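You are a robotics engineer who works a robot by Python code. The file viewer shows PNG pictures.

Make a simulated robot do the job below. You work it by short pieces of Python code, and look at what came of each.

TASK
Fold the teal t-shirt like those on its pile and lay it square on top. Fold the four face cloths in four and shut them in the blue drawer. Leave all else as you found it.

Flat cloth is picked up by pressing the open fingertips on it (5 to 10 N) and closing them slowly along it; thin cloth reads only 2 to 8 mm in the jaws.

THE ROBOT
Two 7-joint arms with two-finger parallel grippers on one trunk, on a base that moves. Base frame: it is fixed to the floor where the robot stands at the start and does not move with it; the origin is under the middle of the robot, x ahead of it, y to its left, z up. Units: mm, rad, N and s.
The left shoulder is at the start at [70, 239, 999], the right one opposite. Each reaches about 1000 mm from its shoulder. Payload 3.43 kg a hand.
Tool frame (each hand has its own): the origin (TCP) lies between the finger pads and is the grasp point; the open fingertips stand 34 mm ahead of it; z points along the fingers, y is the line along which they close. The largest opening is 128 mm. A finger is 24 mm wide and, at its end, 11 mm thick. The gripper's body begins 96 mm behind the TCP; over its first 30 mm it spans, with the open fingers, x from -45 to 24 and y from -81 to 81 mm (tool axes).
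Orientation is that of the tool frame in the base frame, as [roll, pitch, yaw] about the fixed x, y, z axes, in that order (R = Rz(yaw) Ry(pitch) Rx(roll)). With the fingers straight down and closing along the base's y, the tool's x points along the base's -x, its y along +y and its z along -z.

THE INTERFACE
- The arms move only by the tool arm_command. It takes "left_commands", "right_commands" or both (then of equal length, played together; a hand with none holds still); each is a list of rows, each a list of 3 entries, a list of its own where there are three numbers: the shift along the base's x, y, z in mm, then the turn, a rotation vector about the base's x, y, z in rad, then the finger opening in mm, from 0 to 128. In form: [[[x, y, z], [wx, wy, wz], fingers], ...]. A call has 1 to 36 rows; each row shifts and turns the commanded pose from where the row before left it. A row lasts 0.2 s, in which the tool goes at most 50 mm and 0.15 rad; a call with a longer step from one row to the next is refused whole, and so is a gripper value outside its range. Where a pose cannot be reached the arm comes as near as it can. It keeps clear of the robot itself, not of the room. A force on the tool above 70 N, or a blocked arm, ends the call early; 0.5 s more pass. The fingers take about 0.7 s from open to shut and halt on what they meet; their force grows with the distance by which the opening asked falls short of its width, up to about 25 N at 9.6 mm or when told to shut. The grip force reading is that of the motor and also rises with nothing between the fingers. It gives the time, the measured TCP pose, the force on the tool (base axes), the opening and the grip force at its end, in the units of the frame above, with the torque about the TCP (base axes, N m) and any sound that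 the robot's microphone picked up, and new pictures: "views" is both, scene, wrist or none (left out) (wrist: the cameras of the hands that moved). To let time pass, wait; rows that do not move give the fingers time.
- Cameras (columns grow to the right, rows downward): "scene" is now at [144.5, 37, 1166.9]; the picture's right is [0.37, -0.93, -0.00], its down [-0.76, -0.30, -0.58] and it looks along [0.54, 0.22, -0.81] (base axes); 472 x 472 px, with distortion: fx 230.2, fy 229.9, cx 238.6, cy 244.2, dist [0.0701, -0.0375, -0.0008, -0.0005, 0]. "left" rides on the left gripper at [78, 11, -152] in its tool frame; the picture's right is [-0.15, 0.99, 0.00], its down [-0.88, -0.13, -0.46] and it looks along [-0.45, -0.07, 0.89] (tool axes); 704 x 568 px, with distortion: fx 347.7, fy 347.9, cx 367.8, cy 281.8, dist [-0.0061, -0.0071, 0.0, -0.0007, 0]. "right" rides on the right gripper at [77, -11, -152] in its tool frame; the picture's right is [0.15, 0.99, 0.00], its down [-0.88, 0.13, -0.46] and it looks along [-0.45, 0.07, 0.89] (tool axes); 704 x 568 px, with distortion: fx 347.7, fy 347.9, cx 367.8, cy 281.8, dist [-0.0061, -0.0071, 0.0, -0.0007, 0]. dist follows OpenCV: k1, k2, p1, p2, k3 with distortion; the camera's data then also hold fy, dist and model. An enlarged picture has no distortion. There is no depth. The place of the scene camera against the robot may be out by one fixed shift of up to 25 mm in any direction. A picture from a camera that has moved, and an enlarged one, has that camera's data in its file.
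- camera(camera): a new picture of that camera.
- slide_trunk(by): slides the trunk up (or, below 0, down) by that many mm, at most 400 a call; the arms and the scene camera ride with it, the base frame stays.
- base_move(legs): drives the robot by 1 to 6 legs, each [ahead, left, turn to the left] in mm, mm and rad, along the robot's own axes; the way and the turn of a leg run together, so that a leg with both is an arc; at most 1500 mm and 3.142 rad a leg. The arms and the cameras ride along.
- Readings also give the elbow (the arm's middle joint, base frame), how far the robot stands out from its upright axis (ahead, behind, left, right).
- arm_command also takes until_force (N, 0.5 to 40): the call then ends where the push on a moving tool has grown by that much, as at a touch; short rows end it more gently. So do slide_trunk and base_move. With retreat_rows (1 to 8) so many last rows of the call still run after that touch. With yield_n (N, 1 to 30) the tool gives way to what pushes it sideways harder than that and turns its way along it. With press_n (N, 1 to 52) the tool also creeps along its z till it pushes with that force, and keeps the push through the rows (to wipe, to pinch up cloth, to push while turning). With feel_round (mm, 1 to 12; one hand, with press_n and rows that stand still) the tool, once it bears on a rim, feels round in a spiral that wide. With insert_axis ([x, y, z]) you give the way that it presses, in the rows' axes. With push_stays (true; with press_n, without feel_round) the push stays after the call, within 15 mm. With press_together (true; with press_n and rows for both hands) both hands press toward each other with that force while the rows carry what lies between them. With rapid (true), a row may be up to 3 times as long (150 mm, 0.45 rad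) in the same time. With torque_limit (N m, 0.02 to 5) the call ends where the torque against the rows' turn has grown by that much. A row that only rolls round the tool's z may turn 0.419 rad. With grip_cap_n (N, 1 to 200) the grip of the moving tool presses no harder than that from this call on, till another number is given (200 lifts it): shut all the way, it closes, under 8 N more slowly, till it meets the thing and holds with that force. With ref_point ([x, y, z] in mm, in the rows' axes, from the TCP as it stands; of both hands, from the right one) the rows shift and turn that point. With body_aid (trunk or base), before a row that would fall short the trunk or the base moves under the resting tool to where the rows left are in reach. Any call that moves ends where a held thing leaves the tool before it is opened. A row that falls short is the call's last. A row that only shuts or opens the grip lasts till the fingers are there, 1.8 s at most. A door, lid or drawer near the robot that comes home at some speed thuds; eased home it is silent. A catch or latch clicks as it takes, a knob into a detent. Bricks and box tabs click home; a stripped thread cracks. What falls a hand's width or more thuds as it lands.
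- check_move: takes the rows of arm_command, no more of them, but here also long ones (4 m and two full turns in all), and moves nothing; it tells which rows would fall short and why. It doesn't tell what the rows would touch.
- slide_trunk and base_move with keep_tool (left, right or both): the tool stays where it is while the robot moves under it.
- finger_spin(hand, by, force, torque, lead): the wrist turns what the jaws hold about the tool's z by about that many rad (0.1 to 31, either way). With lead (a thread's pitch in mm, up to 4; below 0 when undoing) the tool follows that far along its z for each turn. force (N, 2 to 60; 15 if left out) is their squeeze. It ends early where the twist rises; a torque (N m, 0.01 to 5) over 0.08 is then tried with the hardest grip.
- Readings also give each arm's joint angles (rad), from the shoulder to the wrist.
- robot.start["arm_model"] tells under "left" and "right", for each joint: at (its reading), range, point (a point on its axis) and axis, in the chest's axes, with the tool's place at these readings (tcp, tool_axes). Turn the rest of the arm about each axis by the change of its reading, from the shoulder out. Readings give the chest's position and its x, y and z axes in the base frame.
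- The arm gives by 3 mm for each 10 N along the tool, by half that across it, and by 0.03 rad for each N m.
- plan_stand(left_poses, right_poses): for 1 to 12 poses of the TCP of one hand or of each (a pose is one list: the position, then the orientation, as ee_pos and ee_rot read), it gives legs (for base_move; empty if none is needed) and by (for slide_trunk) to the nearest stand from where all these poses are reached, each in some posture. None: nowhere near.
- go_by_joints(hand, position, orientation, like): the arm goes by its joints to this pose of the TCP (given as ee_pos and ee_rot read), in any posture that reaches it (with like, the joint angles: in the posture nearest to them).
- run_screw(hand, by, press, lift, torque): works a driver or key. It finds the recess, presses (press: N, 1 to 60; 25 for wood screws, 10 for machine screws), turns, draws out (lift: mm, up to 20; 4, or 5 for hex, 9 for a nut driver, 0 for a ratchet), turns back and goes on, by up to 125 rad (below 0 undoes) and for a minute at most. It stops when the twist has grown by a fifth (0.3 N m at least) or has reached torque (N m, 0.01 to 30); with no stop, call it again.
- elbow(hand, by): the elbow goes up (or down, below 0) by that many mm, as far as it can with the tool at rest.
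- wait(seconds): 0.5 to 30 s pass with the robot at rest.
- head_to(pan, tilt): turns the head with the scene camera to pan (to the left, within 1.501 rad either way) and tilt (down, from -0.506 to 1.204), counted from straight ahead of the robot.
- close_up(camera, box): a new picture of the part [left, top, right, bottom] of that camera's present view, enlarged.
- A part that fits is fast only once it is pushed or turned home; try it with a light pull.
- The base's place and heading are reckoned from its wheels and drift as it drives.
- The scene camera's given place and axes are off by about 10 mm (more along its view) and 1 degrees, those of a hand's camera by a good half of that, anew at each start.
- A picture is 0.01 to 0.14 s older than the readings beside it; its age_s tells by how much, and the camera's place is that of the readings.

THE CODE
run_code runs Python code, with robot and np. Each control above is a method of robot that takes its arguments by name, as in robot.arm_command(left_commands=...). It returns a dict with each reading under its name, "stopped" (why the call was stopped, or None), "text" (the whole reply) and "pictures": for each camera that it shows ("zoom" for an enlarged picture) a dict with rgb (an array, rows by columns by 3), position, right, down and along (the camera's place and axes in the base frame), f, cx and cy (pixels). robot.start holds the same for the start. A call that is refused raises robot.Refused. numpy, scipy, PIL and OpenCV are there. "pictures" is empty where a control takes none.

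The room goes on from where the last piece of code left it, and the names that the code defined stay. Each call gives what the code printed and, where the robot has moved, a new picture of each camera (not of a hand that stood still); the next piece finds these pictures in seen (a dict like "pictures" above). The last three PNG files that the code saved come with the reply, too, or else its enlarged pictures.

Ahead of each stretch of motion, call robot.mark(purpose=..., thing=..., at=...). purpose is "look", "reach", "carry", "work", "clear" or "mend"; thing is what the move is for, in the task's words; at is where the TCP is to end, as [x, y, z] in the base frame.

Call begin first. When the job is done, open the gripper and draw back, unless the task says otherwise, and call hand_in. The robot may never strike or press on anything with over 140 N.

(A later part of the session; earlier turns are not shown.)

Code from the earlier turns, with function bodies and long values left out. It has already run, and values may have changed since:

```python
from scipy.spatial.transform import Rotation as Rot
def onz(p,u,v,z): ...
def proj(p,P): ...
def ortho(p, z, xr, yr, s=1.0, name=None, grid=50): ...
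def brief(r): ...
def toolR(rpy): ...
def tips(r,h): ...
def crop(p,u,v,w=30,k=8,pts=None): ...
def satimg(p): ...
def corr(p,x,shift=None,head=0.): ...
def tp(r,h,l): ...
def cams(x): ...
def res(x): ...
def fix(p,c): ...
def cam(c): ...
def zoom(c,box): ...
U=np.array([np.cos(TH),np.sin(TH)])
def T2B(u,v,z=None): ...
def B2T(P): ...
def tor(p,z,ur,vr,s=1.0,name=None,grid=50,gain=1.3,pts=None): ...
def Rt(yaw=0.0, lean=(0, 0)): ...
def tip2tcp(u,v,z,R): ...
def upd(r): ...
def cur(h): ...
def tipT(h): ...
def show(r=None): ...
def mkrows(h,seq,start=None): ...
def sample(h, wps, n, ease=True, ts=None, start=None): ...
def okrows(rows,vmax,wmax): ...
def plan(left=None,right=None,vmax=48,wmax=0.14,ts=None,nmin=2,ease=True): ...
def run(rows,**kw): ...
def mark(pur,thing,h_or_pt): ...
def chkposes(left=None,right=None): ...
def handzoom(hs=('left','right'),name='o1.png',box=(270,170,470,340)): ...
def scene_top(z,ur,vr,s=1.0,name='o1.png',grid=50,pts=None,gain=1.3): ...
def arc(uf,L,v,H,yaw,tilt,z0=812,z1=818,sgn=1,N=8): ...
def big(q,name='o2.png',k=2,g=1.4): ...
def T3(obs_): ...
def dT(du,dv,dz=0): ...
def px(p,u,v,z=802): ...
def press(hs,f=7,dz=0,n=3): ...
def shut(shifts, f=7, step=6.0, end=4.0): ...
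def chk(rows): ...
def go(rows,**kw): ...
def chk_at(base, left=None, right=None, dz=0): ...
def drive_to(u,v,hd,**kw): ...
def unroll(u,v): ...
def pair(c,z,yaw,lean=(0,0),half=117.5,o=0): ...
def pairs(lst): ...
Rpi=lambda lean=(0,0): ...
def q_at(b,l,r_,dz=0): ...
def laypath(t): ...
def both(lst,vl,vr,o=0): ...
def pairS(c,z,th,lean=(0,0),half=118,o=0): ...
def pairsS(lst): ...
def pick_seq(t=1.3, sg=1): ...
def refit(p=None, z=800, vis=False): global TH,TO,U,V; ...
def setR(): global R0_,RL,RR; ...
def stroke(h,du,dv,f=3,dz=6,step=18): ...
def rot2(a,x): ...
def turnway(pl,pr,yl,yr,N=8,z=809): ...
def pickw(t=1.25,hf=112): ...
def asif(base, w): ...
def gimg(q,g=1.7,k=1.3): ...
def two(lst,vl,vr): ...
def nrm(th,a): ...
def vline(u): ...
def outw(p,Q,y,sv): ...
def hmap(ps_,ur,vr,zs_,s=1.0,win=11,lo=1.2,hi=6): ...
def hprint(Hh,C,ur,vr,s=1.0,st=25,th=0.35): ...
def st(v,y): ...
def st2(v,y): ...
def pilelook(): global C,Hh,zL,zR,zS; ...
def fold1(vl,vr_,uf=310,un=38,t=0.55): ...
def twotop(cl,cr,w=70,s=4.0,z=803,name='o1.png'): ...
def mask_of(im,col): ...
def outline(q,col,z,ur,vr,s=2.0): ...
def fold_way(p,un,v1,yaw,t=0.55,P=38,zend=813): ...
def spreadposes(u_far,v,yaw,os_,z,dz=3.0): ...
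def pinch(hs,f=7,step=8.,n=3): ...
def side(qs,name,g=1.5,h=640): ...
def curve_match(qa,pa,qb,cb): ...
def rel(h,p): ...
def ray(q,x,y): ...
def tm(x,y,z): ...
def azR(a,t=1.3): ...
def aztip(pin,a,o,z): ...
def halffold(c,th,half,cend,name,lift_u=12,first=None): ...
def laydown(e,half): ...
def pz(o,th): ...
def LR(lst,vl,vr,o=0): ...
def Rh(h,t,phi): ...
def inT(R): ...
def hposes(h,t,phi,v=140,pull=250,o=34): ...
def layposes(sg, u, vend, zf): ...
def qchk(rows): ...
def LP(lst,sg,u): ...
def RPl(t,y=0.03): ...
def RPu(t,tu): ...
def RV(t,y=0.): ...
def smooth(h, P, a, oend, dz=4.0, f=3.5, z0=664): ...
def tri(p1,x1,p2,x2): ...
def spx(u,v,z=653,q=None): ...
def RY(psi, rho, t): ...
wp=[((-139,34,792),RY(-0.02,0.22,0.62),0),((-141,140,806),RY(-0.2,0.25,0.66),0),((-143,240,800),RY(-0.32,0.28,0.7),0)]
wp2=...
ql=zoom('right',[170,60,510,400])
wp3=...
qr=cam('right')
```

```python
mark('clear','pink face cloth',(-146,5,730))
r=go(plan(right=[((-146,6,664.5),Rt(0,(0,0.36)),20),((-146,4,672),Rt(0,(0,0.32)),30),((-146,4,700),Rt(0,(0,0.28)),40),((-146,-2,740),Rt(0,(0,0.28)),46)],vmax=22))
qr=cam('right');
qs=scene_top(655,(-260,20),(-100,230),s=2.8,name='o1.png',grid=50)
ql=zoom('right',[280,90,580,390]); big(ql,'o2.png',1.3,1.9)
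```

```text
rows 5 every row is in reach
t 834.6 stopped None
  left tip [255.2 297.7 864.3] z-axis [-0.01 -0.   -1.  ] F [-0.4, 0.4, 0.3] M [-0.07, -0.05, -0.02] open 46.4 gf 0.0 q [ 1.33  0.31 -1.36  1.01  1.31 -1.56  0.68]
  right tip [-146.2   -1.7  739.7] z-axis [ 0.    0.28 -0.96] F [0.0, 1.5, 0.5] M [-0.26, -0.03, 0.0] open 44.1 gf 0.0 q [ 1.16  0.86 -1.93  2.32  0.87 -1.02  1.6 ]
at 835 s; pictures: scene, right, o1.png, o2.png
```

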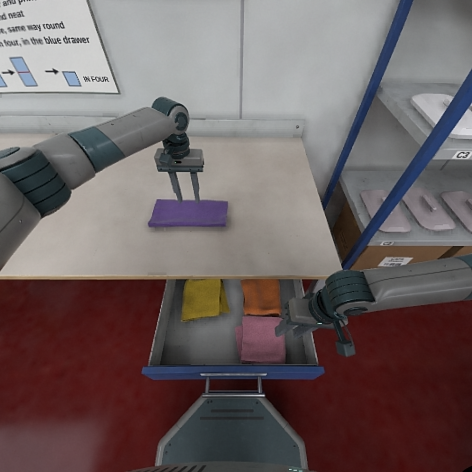

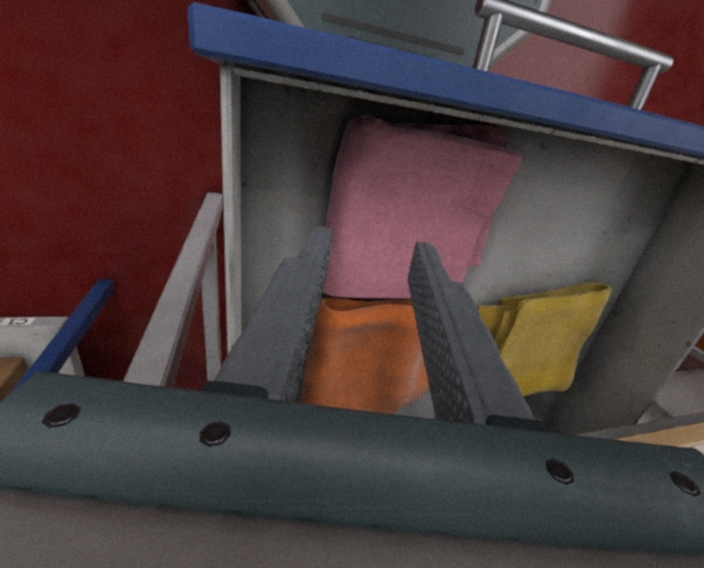

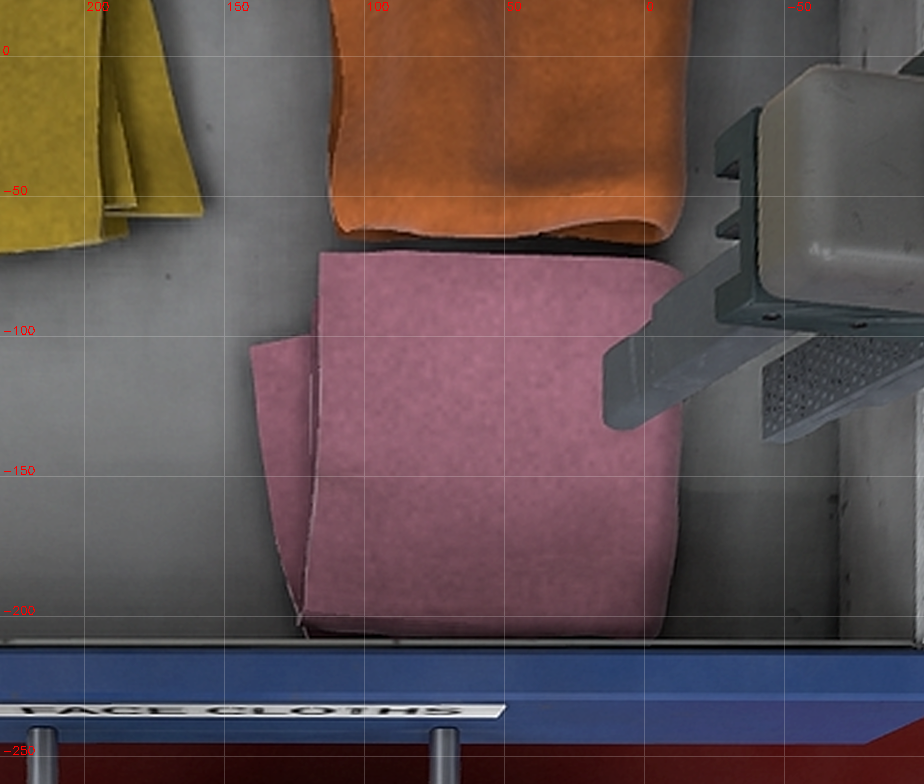

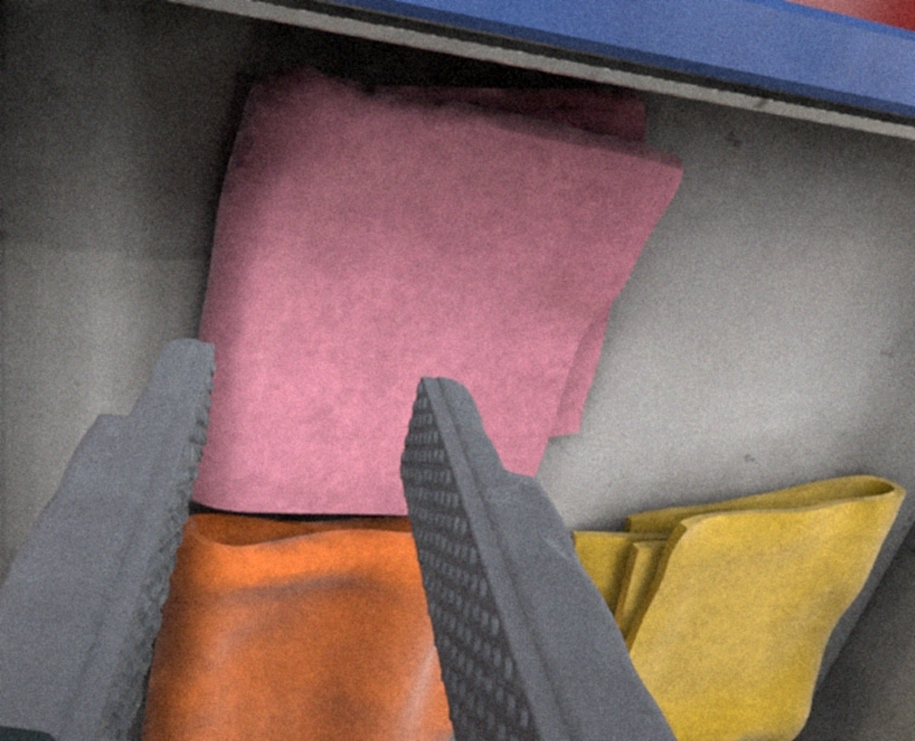

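```python
qs1=zoom('scene',[230,275,310,375]); qr1=zoom('right',[260,100,560,420])
ur=(-225,70);vr=(-25,150)
Hh,C=hmap([qs1,qr1],ur,vr,np.arange(640,700,1.0),s=1.5,win=9)
hprint(Hh-644,C,ur,vr,1.5,st=16,th=0.3)
qs2=zoom('scene',[175,270,240,330]); qr2=zoom('right',[460,260,640,440])
ur=(-90,70);vr=(150,330)
Hh,C=hmap([qs2,qr2],ur,vr,np.arange(640,700,1.0),s=1.5,win=9)
hprint(Hh-644,C,ur,vr,1.5,st=18,th=0.3)
side([zoom('right',[290,280,450,420]),qr2],'o1.png',1.8,h=620)
```

```text
u|v  142  126  110   94   78   62   46   30   14   -2  -18
    62    .   40   39    .    6    .    .    .    6    .    .
    46   46   44   41   40   14   16    .    .    .    7   11
    30   48   15   14   12    .   31   22   22   23   17   16
    14   39   12    9    7    .   36   23   23   25   20   17
    -2   30    .    4    1    .   35   24   23   24   24   17
   -18   31    .    .    .    .   32   24   22   25   27   26
   -34    .    .    .    .    .   32   29   28   30   30   28
   -50   43    .    .    .    .   25   28   30   30   30   26
   -66   45    .    .    .    .   27   25   25   26   26   16
   -82    .    .    .    .    .   28   26   26   26   25   19
   -98    6   20   21    .    .    .   28   26   28   28   15
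  -114    6    .   22    .    .    .    .    .    .    .    .
  -130    7   34   22   21    .    .    .    .    .    .   18
  -146    8   32   22   22   20   19   19   19   31   17   17
  -162   14   32   31   27   22   20   20   21   21   16   16
  -178   34   34   33   26   24   23   20   26   18   16   16
  -194    .   37   20   27   39   41   45   38   34   16   16
  -210   46   49   49   45   48   48   49   49   45    .    .
   u|v  321  303  285  267  249  231  213  195  177  159
    61    .    2    1   35   36    .    .   21    .    .
    43   -4    .   34   35   36   40    .    .    .    .
    25   23   23   23   36   38   21    .    .    2    .
     7   24   19   20   20   20   19    .    .    .    .
   -11   25   20   20   19   19   19   21   22   23   46
   -29   26   21   21   20   19   19   21   21   14   47
   -47   27   21   23   21   20   20   22   19   15   35
   -65   28   21   21   21   22   22   22   22    2    5
   -83   28   20   21   21   24    4    4    2    0    0
at 835 s; pictures: o1.png
```

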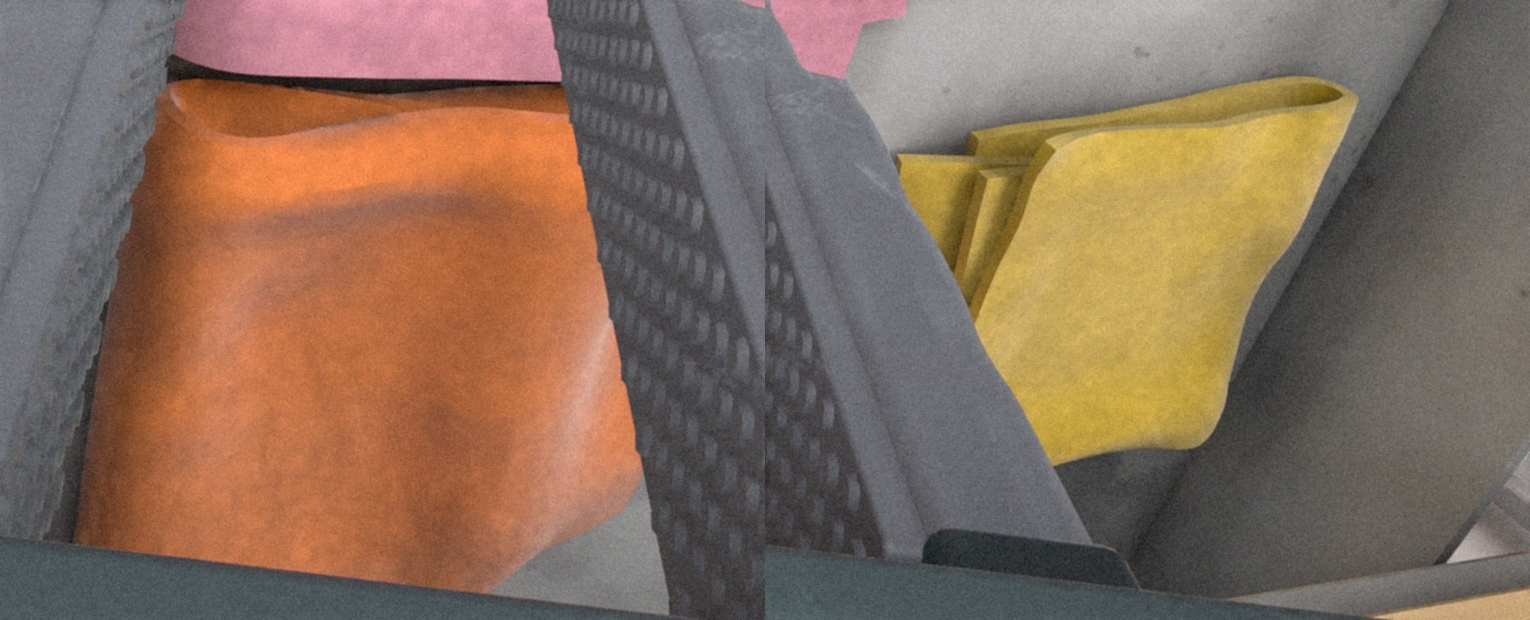

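```python
ql=cam('left'); outline(ql,'purple',806,(150,380),(160,470))
tor(ql,806,(160,360),(150,460),3,'o2.png',25,1.3)
rows=plan(right=[((-150,-25,800),Rt(0,(0,0.2)),50),((-175,-150,880),Rt(0,(0,0.1)),60)],left=[((255,298,835),Rt(0),46),((255,298,811),Rt(0),46)],vmax=40)
print(qchk(rows))
```

```text
purple {'FL': (322, 435), 'FR': (318, 172), 'NL': (190, 440), 'NR': (191, 165)} area 321 rect [257. 303.] [137. 277.] 0.3
(False, 'rows 7 right hand would fall short: row 5, 6, 7 (row 5: joint 4 at its end (1 is at the shoulder); short by 30.0 mm and 0.017 rad; the last pose is in reach with the trunk moved by 50.0 mm; with body_aid the robot looks for a plac')
at 835 s; pictures: scene, o2.png
```

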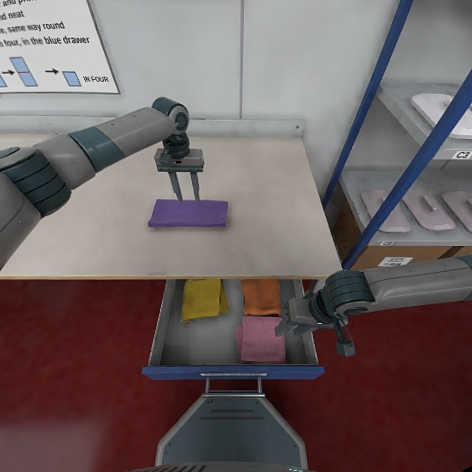

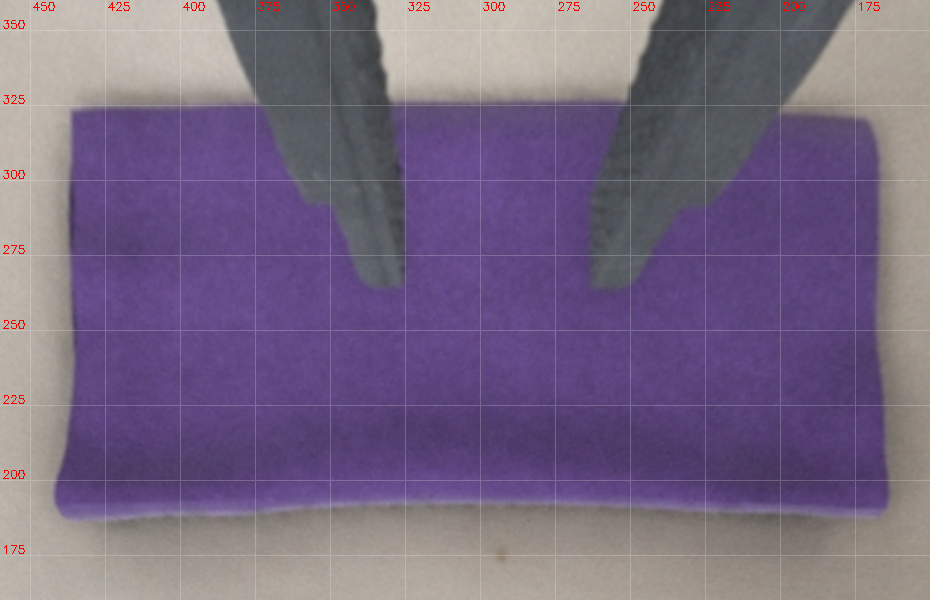

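```python
for P in[(-120,-160,850),(-90,-170,860),(-60,-170,870)]:
    rows=plan(right=[((-140,-25,800),Rt(0,(0,0.2)),50),(P,Rt(0,(0,0.1)),60)],left=[((256,299,835),Rt(0),46),((257,299.5,811),Rt(0),46)],vmax=40)
    ok=qchk(rows);print(P,ok)
    if ok[0]:break
mark('reach','purple face cloth',(257,299.5,807))
r=go(rows)
r=pinch(['left'],8)
q=scene_top(805,(160,360),(150,460),s=3.0,name='o1.png',grid=25)
outline(q,'purple',805,(150,380),(150,470))
ql=cam('left'); tor(ql,805,(160,360),(150,460),3,'o2.png',25,1.3)
```

```text
(-120, -160, 850) (True, 'rows 7 every row is in reach\n')
rows 7 every row is in reach
t 837.7 stopped None
  left tip [256.6 300.6 810.9] z-axis [-0.    0.01 -1.  ] F [-0.2, 0.0, 0.5] M [-0.03, -0.04, -0.03] open 46.4 gf 0.1 q [ 1.26  0.28 -1.37  0.94  1.26 -1.48  0.65]
  right tip [-119.7 -159.   849.9] z-axis [ 0.    0.1  -0.99] F [0.3, 0.6, 0.7] M [-0.11, 0.03, -0.01] open 61.1 gf 0.1 q [ 1.46  1.21 -1.89  2.39  1.26 -1.22  1.22]
t 838.7 stopped None
  left tip [256.7 300.3 806.7] z-axis [-0.    0.01 -1.  ] F [-2.4, 0.5, 7.1] M [-0.16, -0.13, -0.03] open 46.6 gf 0.1 q [ 1.25  0.27 -1.37  0.92  1.26 -1.48  0.64]
  right tip [-119.5 -159.1  849.9] z-axis [ 0.    0.1  -0.99] F [0.1, 0.8, 0.2] M [-0.14, 0.0, -0.02] open 61.1 gf 0.0 q [ 1.46  1.21 -1.89  2.39  1.26 -1.22  1.22]
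t 841.8 stopped None
  left tip [257.  299.7 806.6] z-axis [-0.    0.01 -1.  ] F [-0.7, -0.7, 7.3] M [-0.12, -0.16, -0.02] open 8.4 gf 19.3 q [ 1.25  0.27 -1.37  0.92  1.26 -1.48  0.64]
  right tip [-119.2 -159.1  849.9] z-axis [ 0.    0.1  -0.99] F [0.1, 0.9, 0.7] M [-0.17, 0.0, -0.02] open 61.1 gf 0.0 q [ 1.46  1.21 -1.89  2.39  1.26 -1.22  1.22]
purple {'FL': (324, 426), 'FR': (320, 190), 'NL': (192, 423), 'NR': (194, 192)} area 274 rect [259. 308.] [137. 242.] 0.3
at 842 s; pictures: scene, right, left, o1.png, o2.png
```

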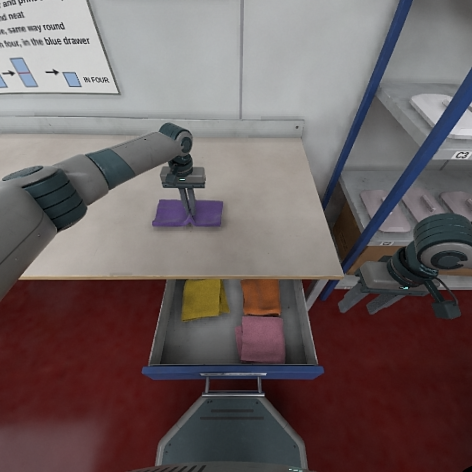

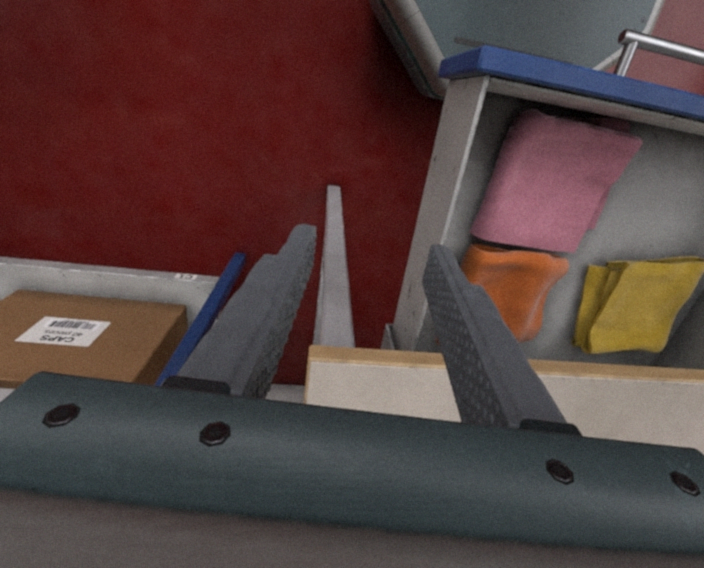

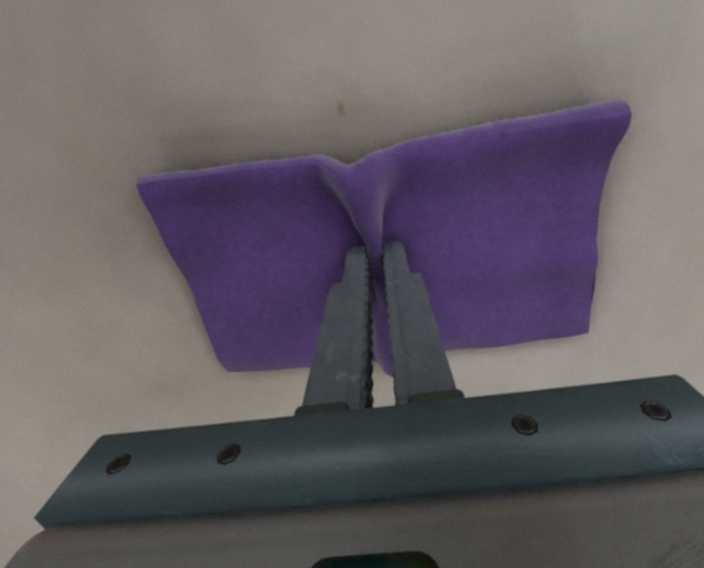

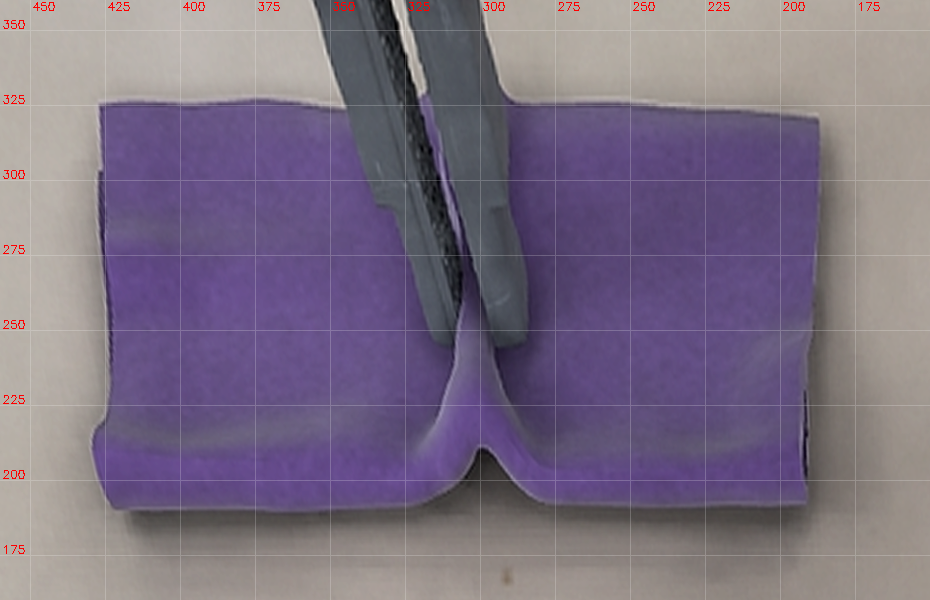

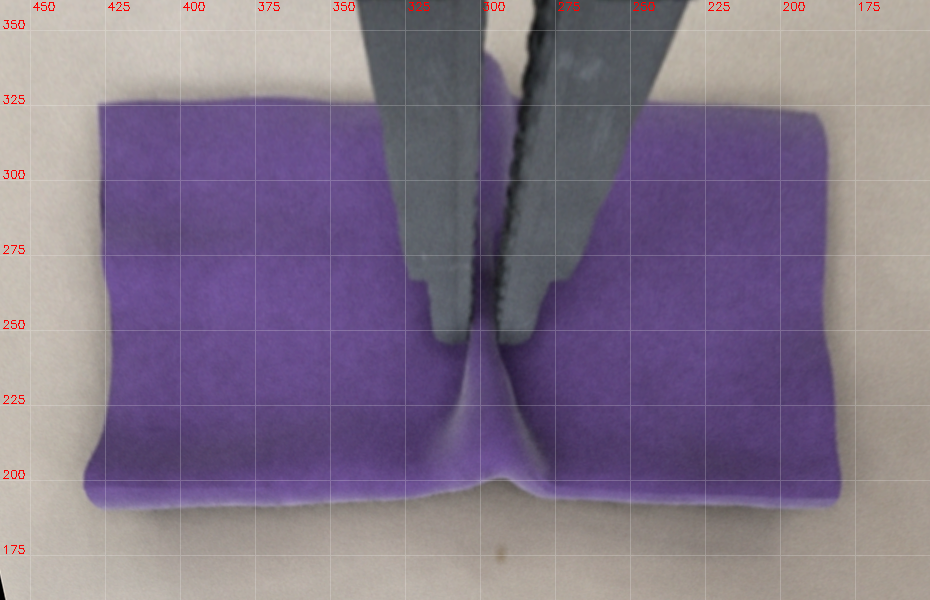

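```python
wp=[((257,299.7,880),Rt(0),0),((226,294,948),Rt(0),0),((60,250,958),Rt(0),0),((-55,215,950),RY(0.05,0.03,-0.1),0),((-118,185,905),RY(0.18,0.14,-0.35),0),((-143,166,840),RY(0.3,0.25,-0.62),0),((-146,163,803),RY(0.34,0.28,-0.7),0)]
wp2=[((-148,164,780),RY(0.42,0.32,-0.7),0),((-147,186,764),RY(0.5,0.34,-0.72),0),((-144,224,748),RY(0.45,0.3,-0.74),0),((-144,262,730),RY(0.32,0.2,-0.72),0)]
wp3=[((-148,282,706),RY(0.15,0.08,-0.55),0),((-150,293,682),RY(0.03,0,-0.38),0),((-150,296,665),RY(0,0,-0.25),0)]
print(qchk(plan(left=wp+wp2+wp3,vmax=40)))
mark('carry','purple face cloth',(-150,296,665))
r=go(plan(left=wp,vmax=40))
qL=cam('left');
qs=scene_top(650,(-260,20),(40,370),s=2.8,name='o1.png',grid=50)
side([zoom('left',[220,60,560,400]),zoom('right',[480,80,704,380])],'o2.png',1.7)
```

```text
(True, 'rows 32 every row is in reach\n')
rows 23 every row is in reach
t 847.6 stopped None
  left tip [-145.9  163.8  799.3] z-axis [ 0.02 -0.68 -0.74] F [-0.7, 0.7, 1.5] M [0.17, -0.04, 0.05] open 7.6 gf 16.4 q [ 0.59  0.79 -1.24  2.31  0.95 -0.96  1.77]
  right tip [-119.1 -158.6  850.2] z-axis [ 0.    0.1  -0.99] F [0.2, 0.9, 0.7] M [-0.19, 0.01, 0.0] open 61.1 gf 0.1 q [ 1.46  1.21 -1.89  2.39  1.26 -1.22  1.22]
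at 849 s; pictures: scene, left, o1.png, o2.png
```

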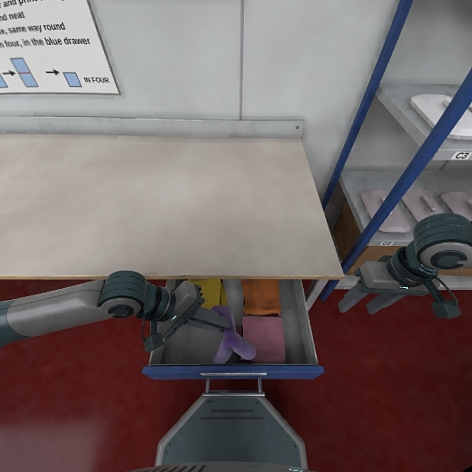

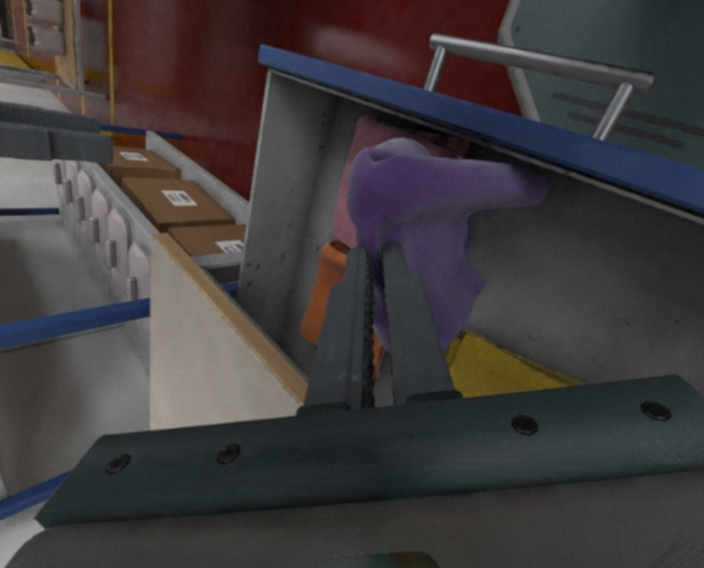

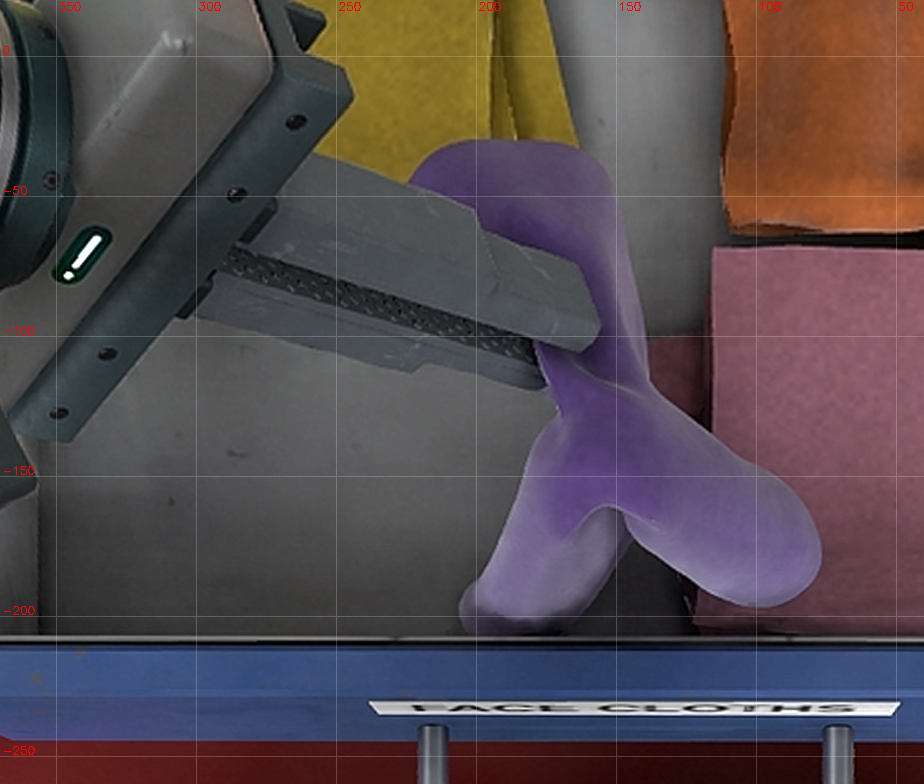

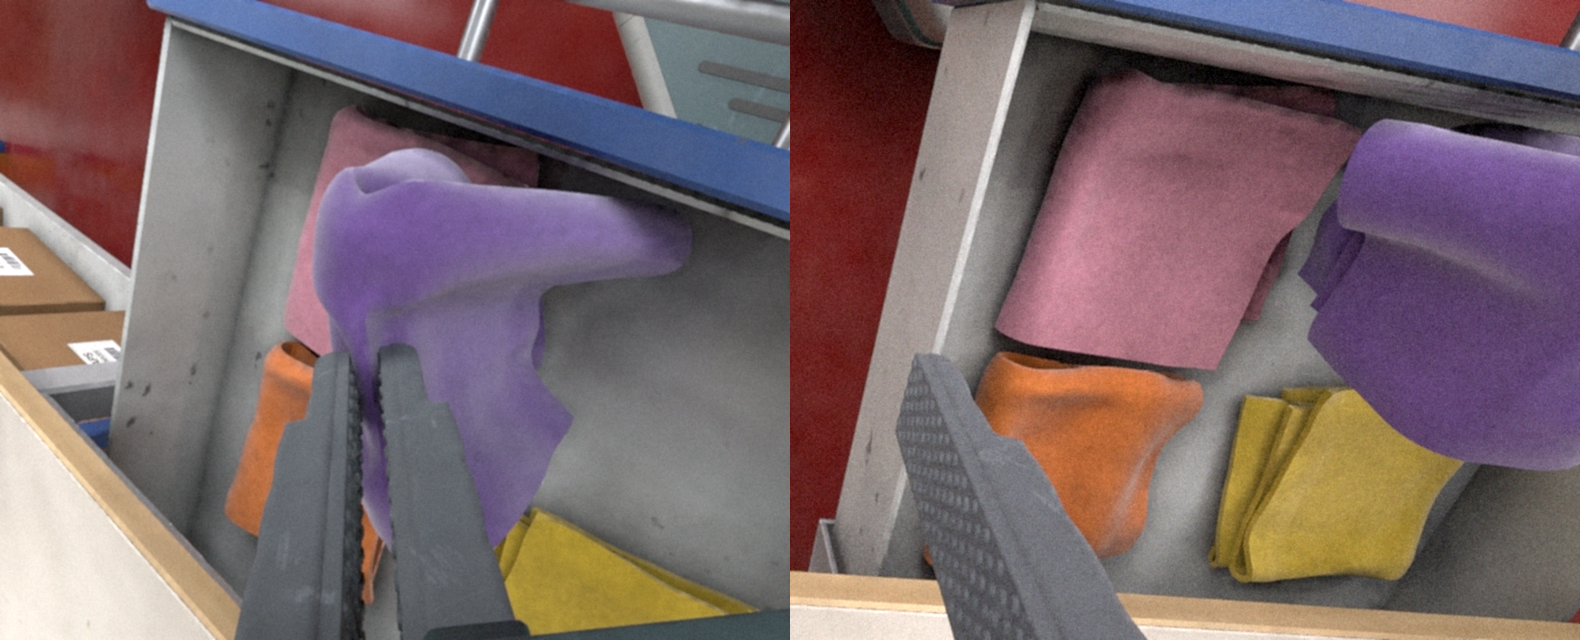

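```python
qz=zoom('right',[480,80,704,380]); k=qz['rgb'].shape[0]/640
print(qz['rgb'].shape)
print('trail tube end',tri(qs,spx(-178,78,650),qz,((1345-790)*k,190*k)))
print('trail tube end near',tri(qs,spx(-195,92,650),qz,((1378-790)*k,124*k)))
print('lead tube',tri(qs,spx(-198,206,650),qL,(548,187)))
for z in(660,680,700,720): print(z,px(qz,(1310-790)*k,340*k,z),px(qz,(1298-790)*k,273*k,z),px(qz,(1338-790)*k,228*k,z))
```

```text
(570, 704, 3)
trail tube end (np.float64(15.9), np.float64(725.0), array([-194.,   84.]), array([-179.,   86.]))
trail tube end near (np.float64(2.1), np.float64(714.0), array([-208.,   96.]), array([-205.,   96.]))
lead tube (np.float64(3.0), np.float64(695.0), array([-207.,  202.]), array([-209.,  203.]))
660 [-95.3 169.  660. ] [-131.2  141.8  660. ] [-157.   152.2  660. ]
680 [-100.6  149.4  680. ] [-134.5  123.7  680. ] [-158.9  133.5  680. ]
700 [-105.9  129.8  700. ] [-137.8  105.6  700. ] [-160.8  114.8  700. ]
720 [-111.2  110.2  720. ] [-141.1   87.5  720. ] [-162.7   96.1  720. ]
at 849 s; pictures: 1601_zoom.png
```

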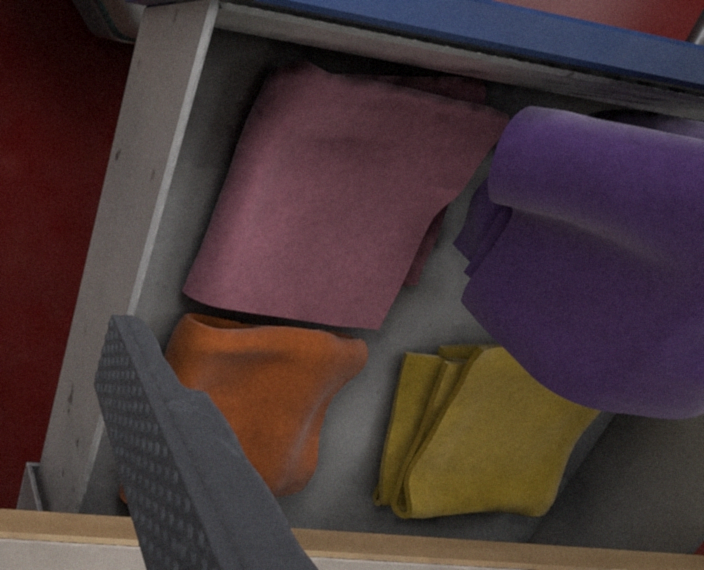

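```python
mark('work','purple face cloth',(-150,296,665))
wp2=[((-145,170,783),RY(0.38,0.28,-0.7),0),((-143,198,768),RY(0.44,0.29,-0.72),0),((-141,231,750),RY(0.42,0.27,-0.74),0),((-141,264,730),RY(0.3,0.18,-0.72),0)]
r=go(plan(left=wp2,vmax=28))
qL=cam('left');
qs=scene_top(650,(-260,20),(40,370),s=2.8,name='o1.png',grid=50)
side([zoom('left',[220,60,560,400]),zoom('right',[480,80,704,380])],'o2.png',1.7)
```

```text
rows 6 every row is in reach
t 850.7 stopped None
  left tip [-141.   264.3  730.3] z-axis [ 0.07 -0.67 -0.74] F [-0.8, 0.3, 1.2] M [0.08, 0.01, 0.15] open 7.3 gf 16.8 q [ 0.53  1.02 -1.33  2.18  1.06 -0.64  1.4 ]
  right tip [-119.3 -158.4  850.5] z-axis [ 0.    0.1  -0.99] F [0.0, 0.8, 0.5] M [-0.17, -0.03, -0.01] open 61.1 gf 0.0 q [ 1.47  1.21 -1.89  2.39  1.26 -1.22  1.21]
at 851 s; pictures: scene, left, o1.png, o2.png
```

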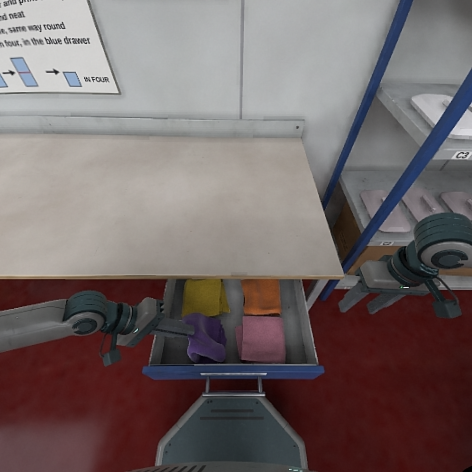

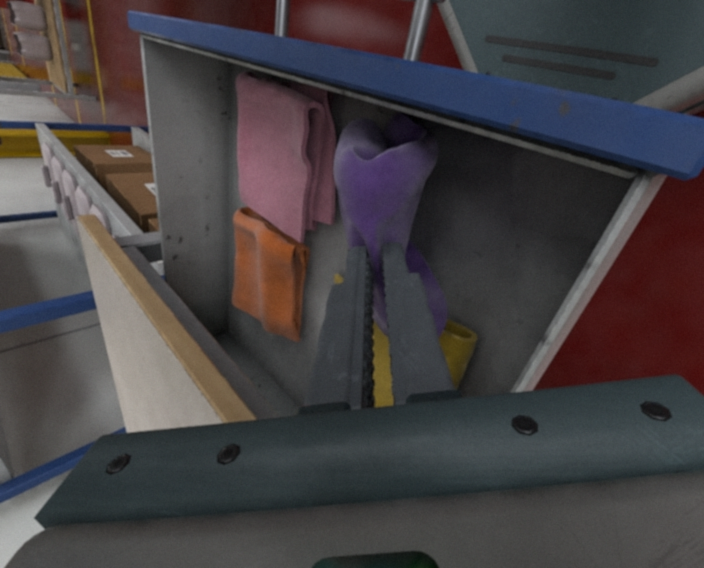

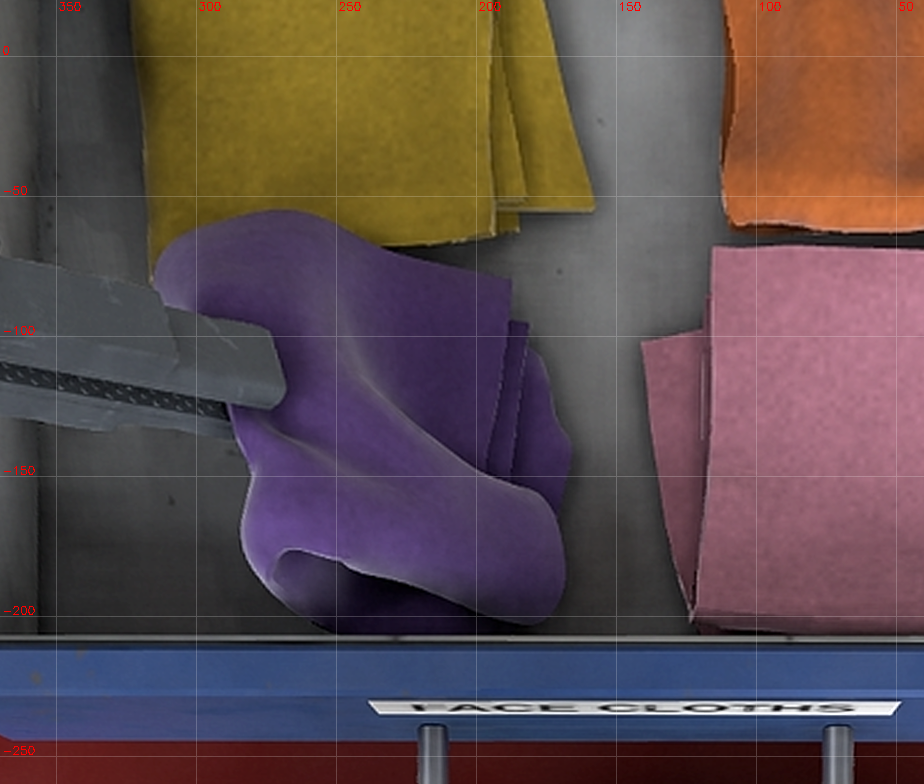

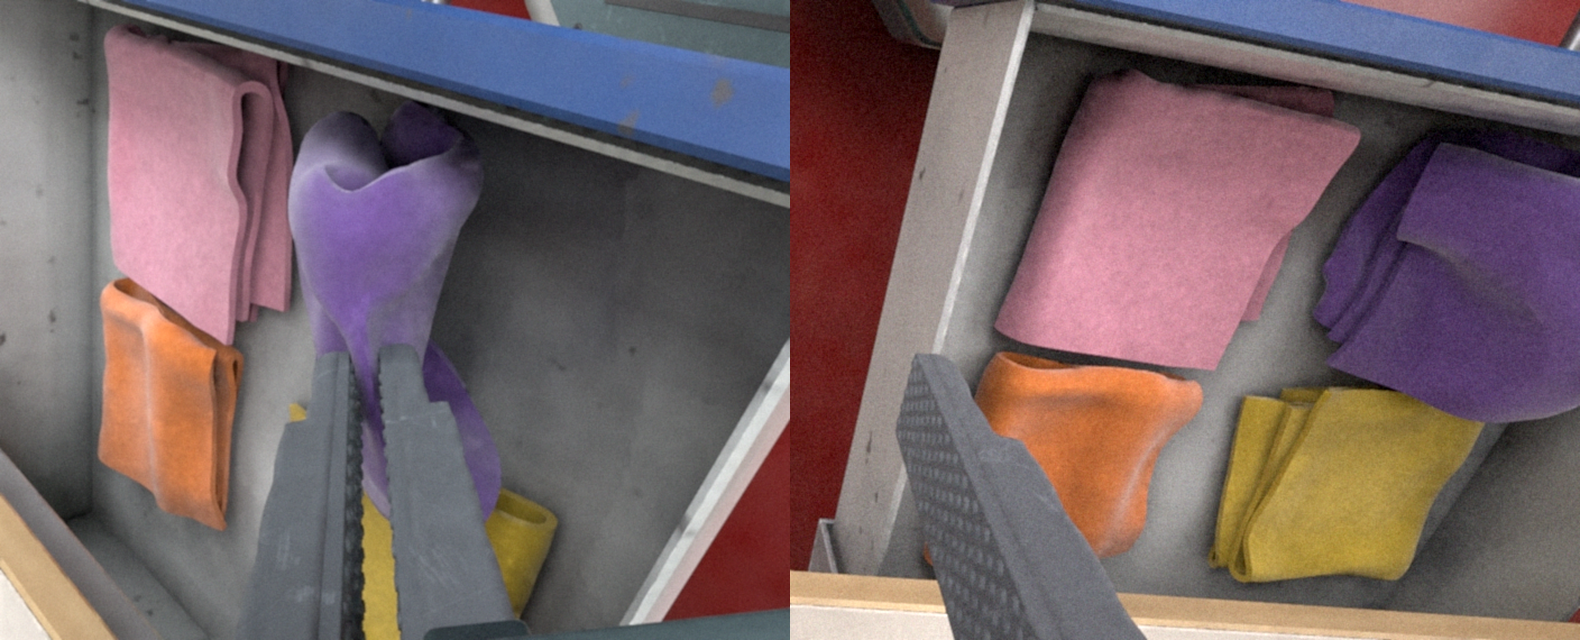

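```python
a=zoom('right',[640,130,704,260]); a2=zoom('right',[600,130,704,234]);b=zoom('left',[330,95,450,215]); c=zoom('scene',[183,310,243,370])
side([a2,b],'o1.png',2.4,h=640); big(c,'o2.png',1.8,2.2)
```

```text
at 851 s; pictures: o1.png, o2.png
```

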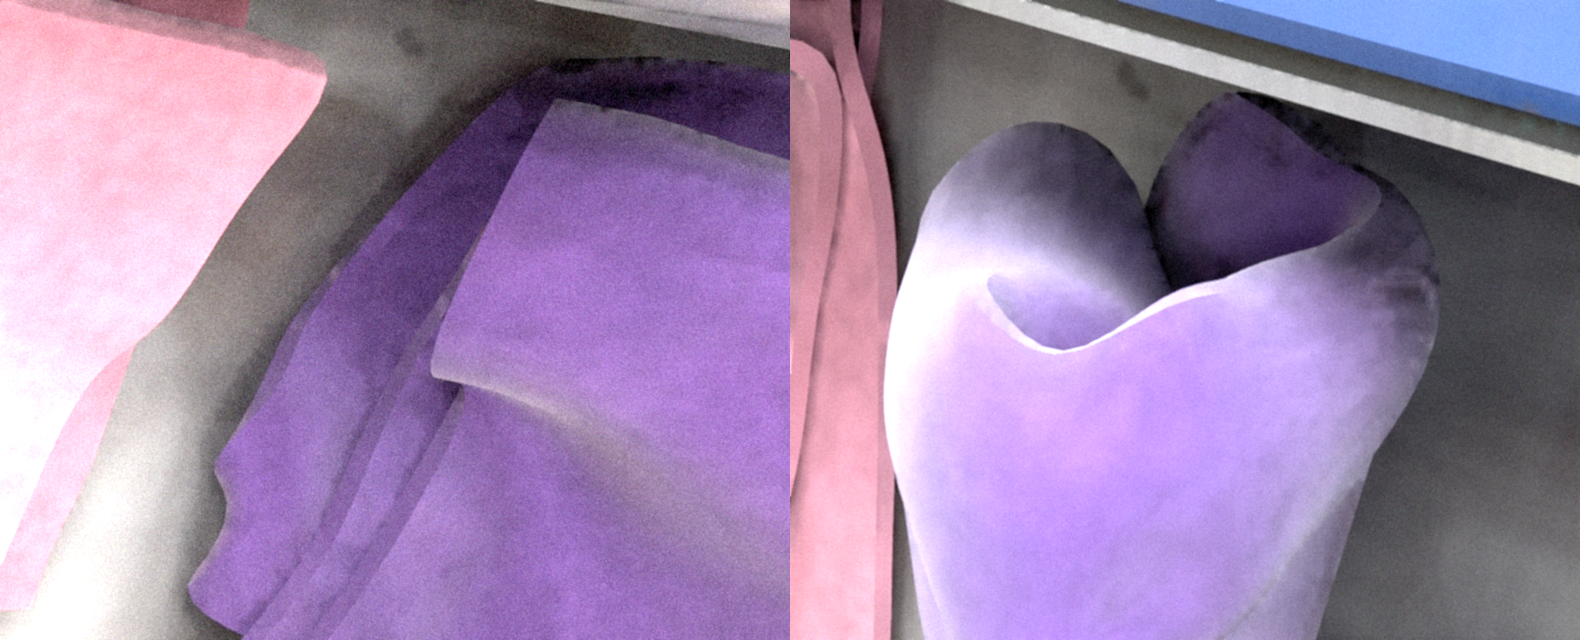

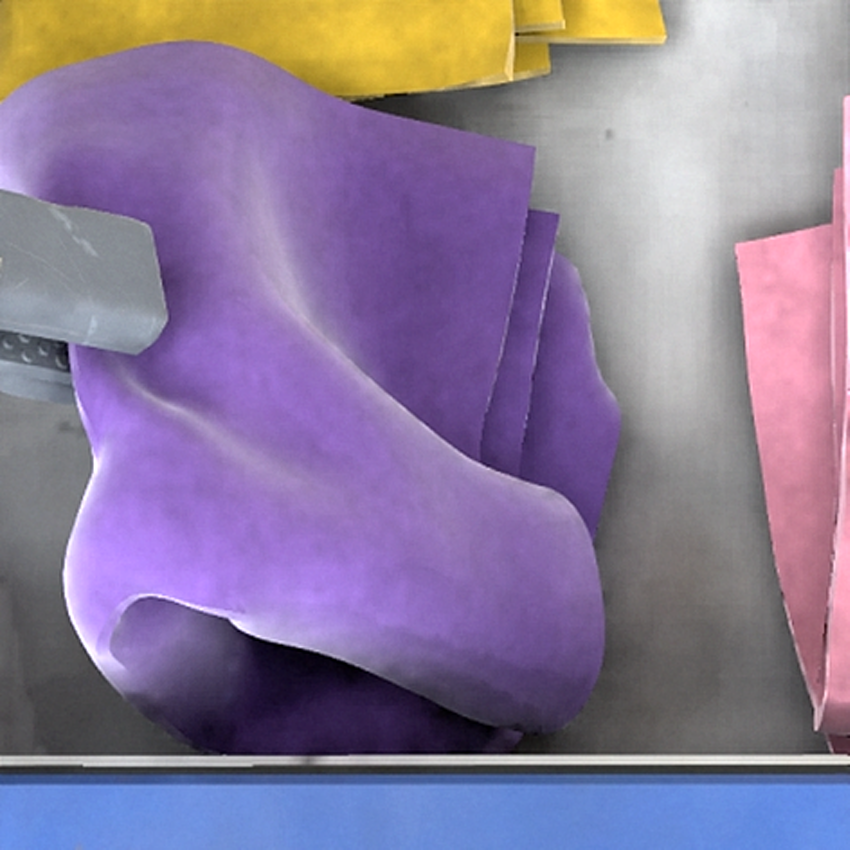

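```python
wp3=[((-146,290,718),RY(0.16,0.08,-0.56),0),((-149,301,694),RY(0.04,0.0,-0.36),0),((-149,303,666),RY(0,0,-0.18),0)]
r=go(plan(left=wp3,vmax=24))
qs=scene_top(655,(-260,20),(40,370),s=2.8,name='o1.png',grid=50)
side([zoom('left',[130,80,470,420]),zoom('right',[560,110,704,290])],'o2.png',2.0)
```

```text
rows 6 every row is in reach
t 853.1 stopped None
  left tip [-149.   302.4  665.5] z-axis [-0.   -0.19 -0.98] F [-1.4, -0.1, 1.3] M [0.03, -0.22, 0.05] open 6.7 gf 15.3 q [ 0.67  0.8  -1.48  2.16  0.77 -1.27  1.37]
  right tip [-119.3 -158.7  850.4] z-axis [ 0.    0.1  -0.99] F [0.4, 1.0, 0.5] M [-0.21, 0.03, 0.0] open 61.1 gf 0.0 q [ 1.47  1.21 -1.89  2.39  1.26 -1.22  1.21]
at 853 s; pictures: scene, left, o1.png, o2.png
```

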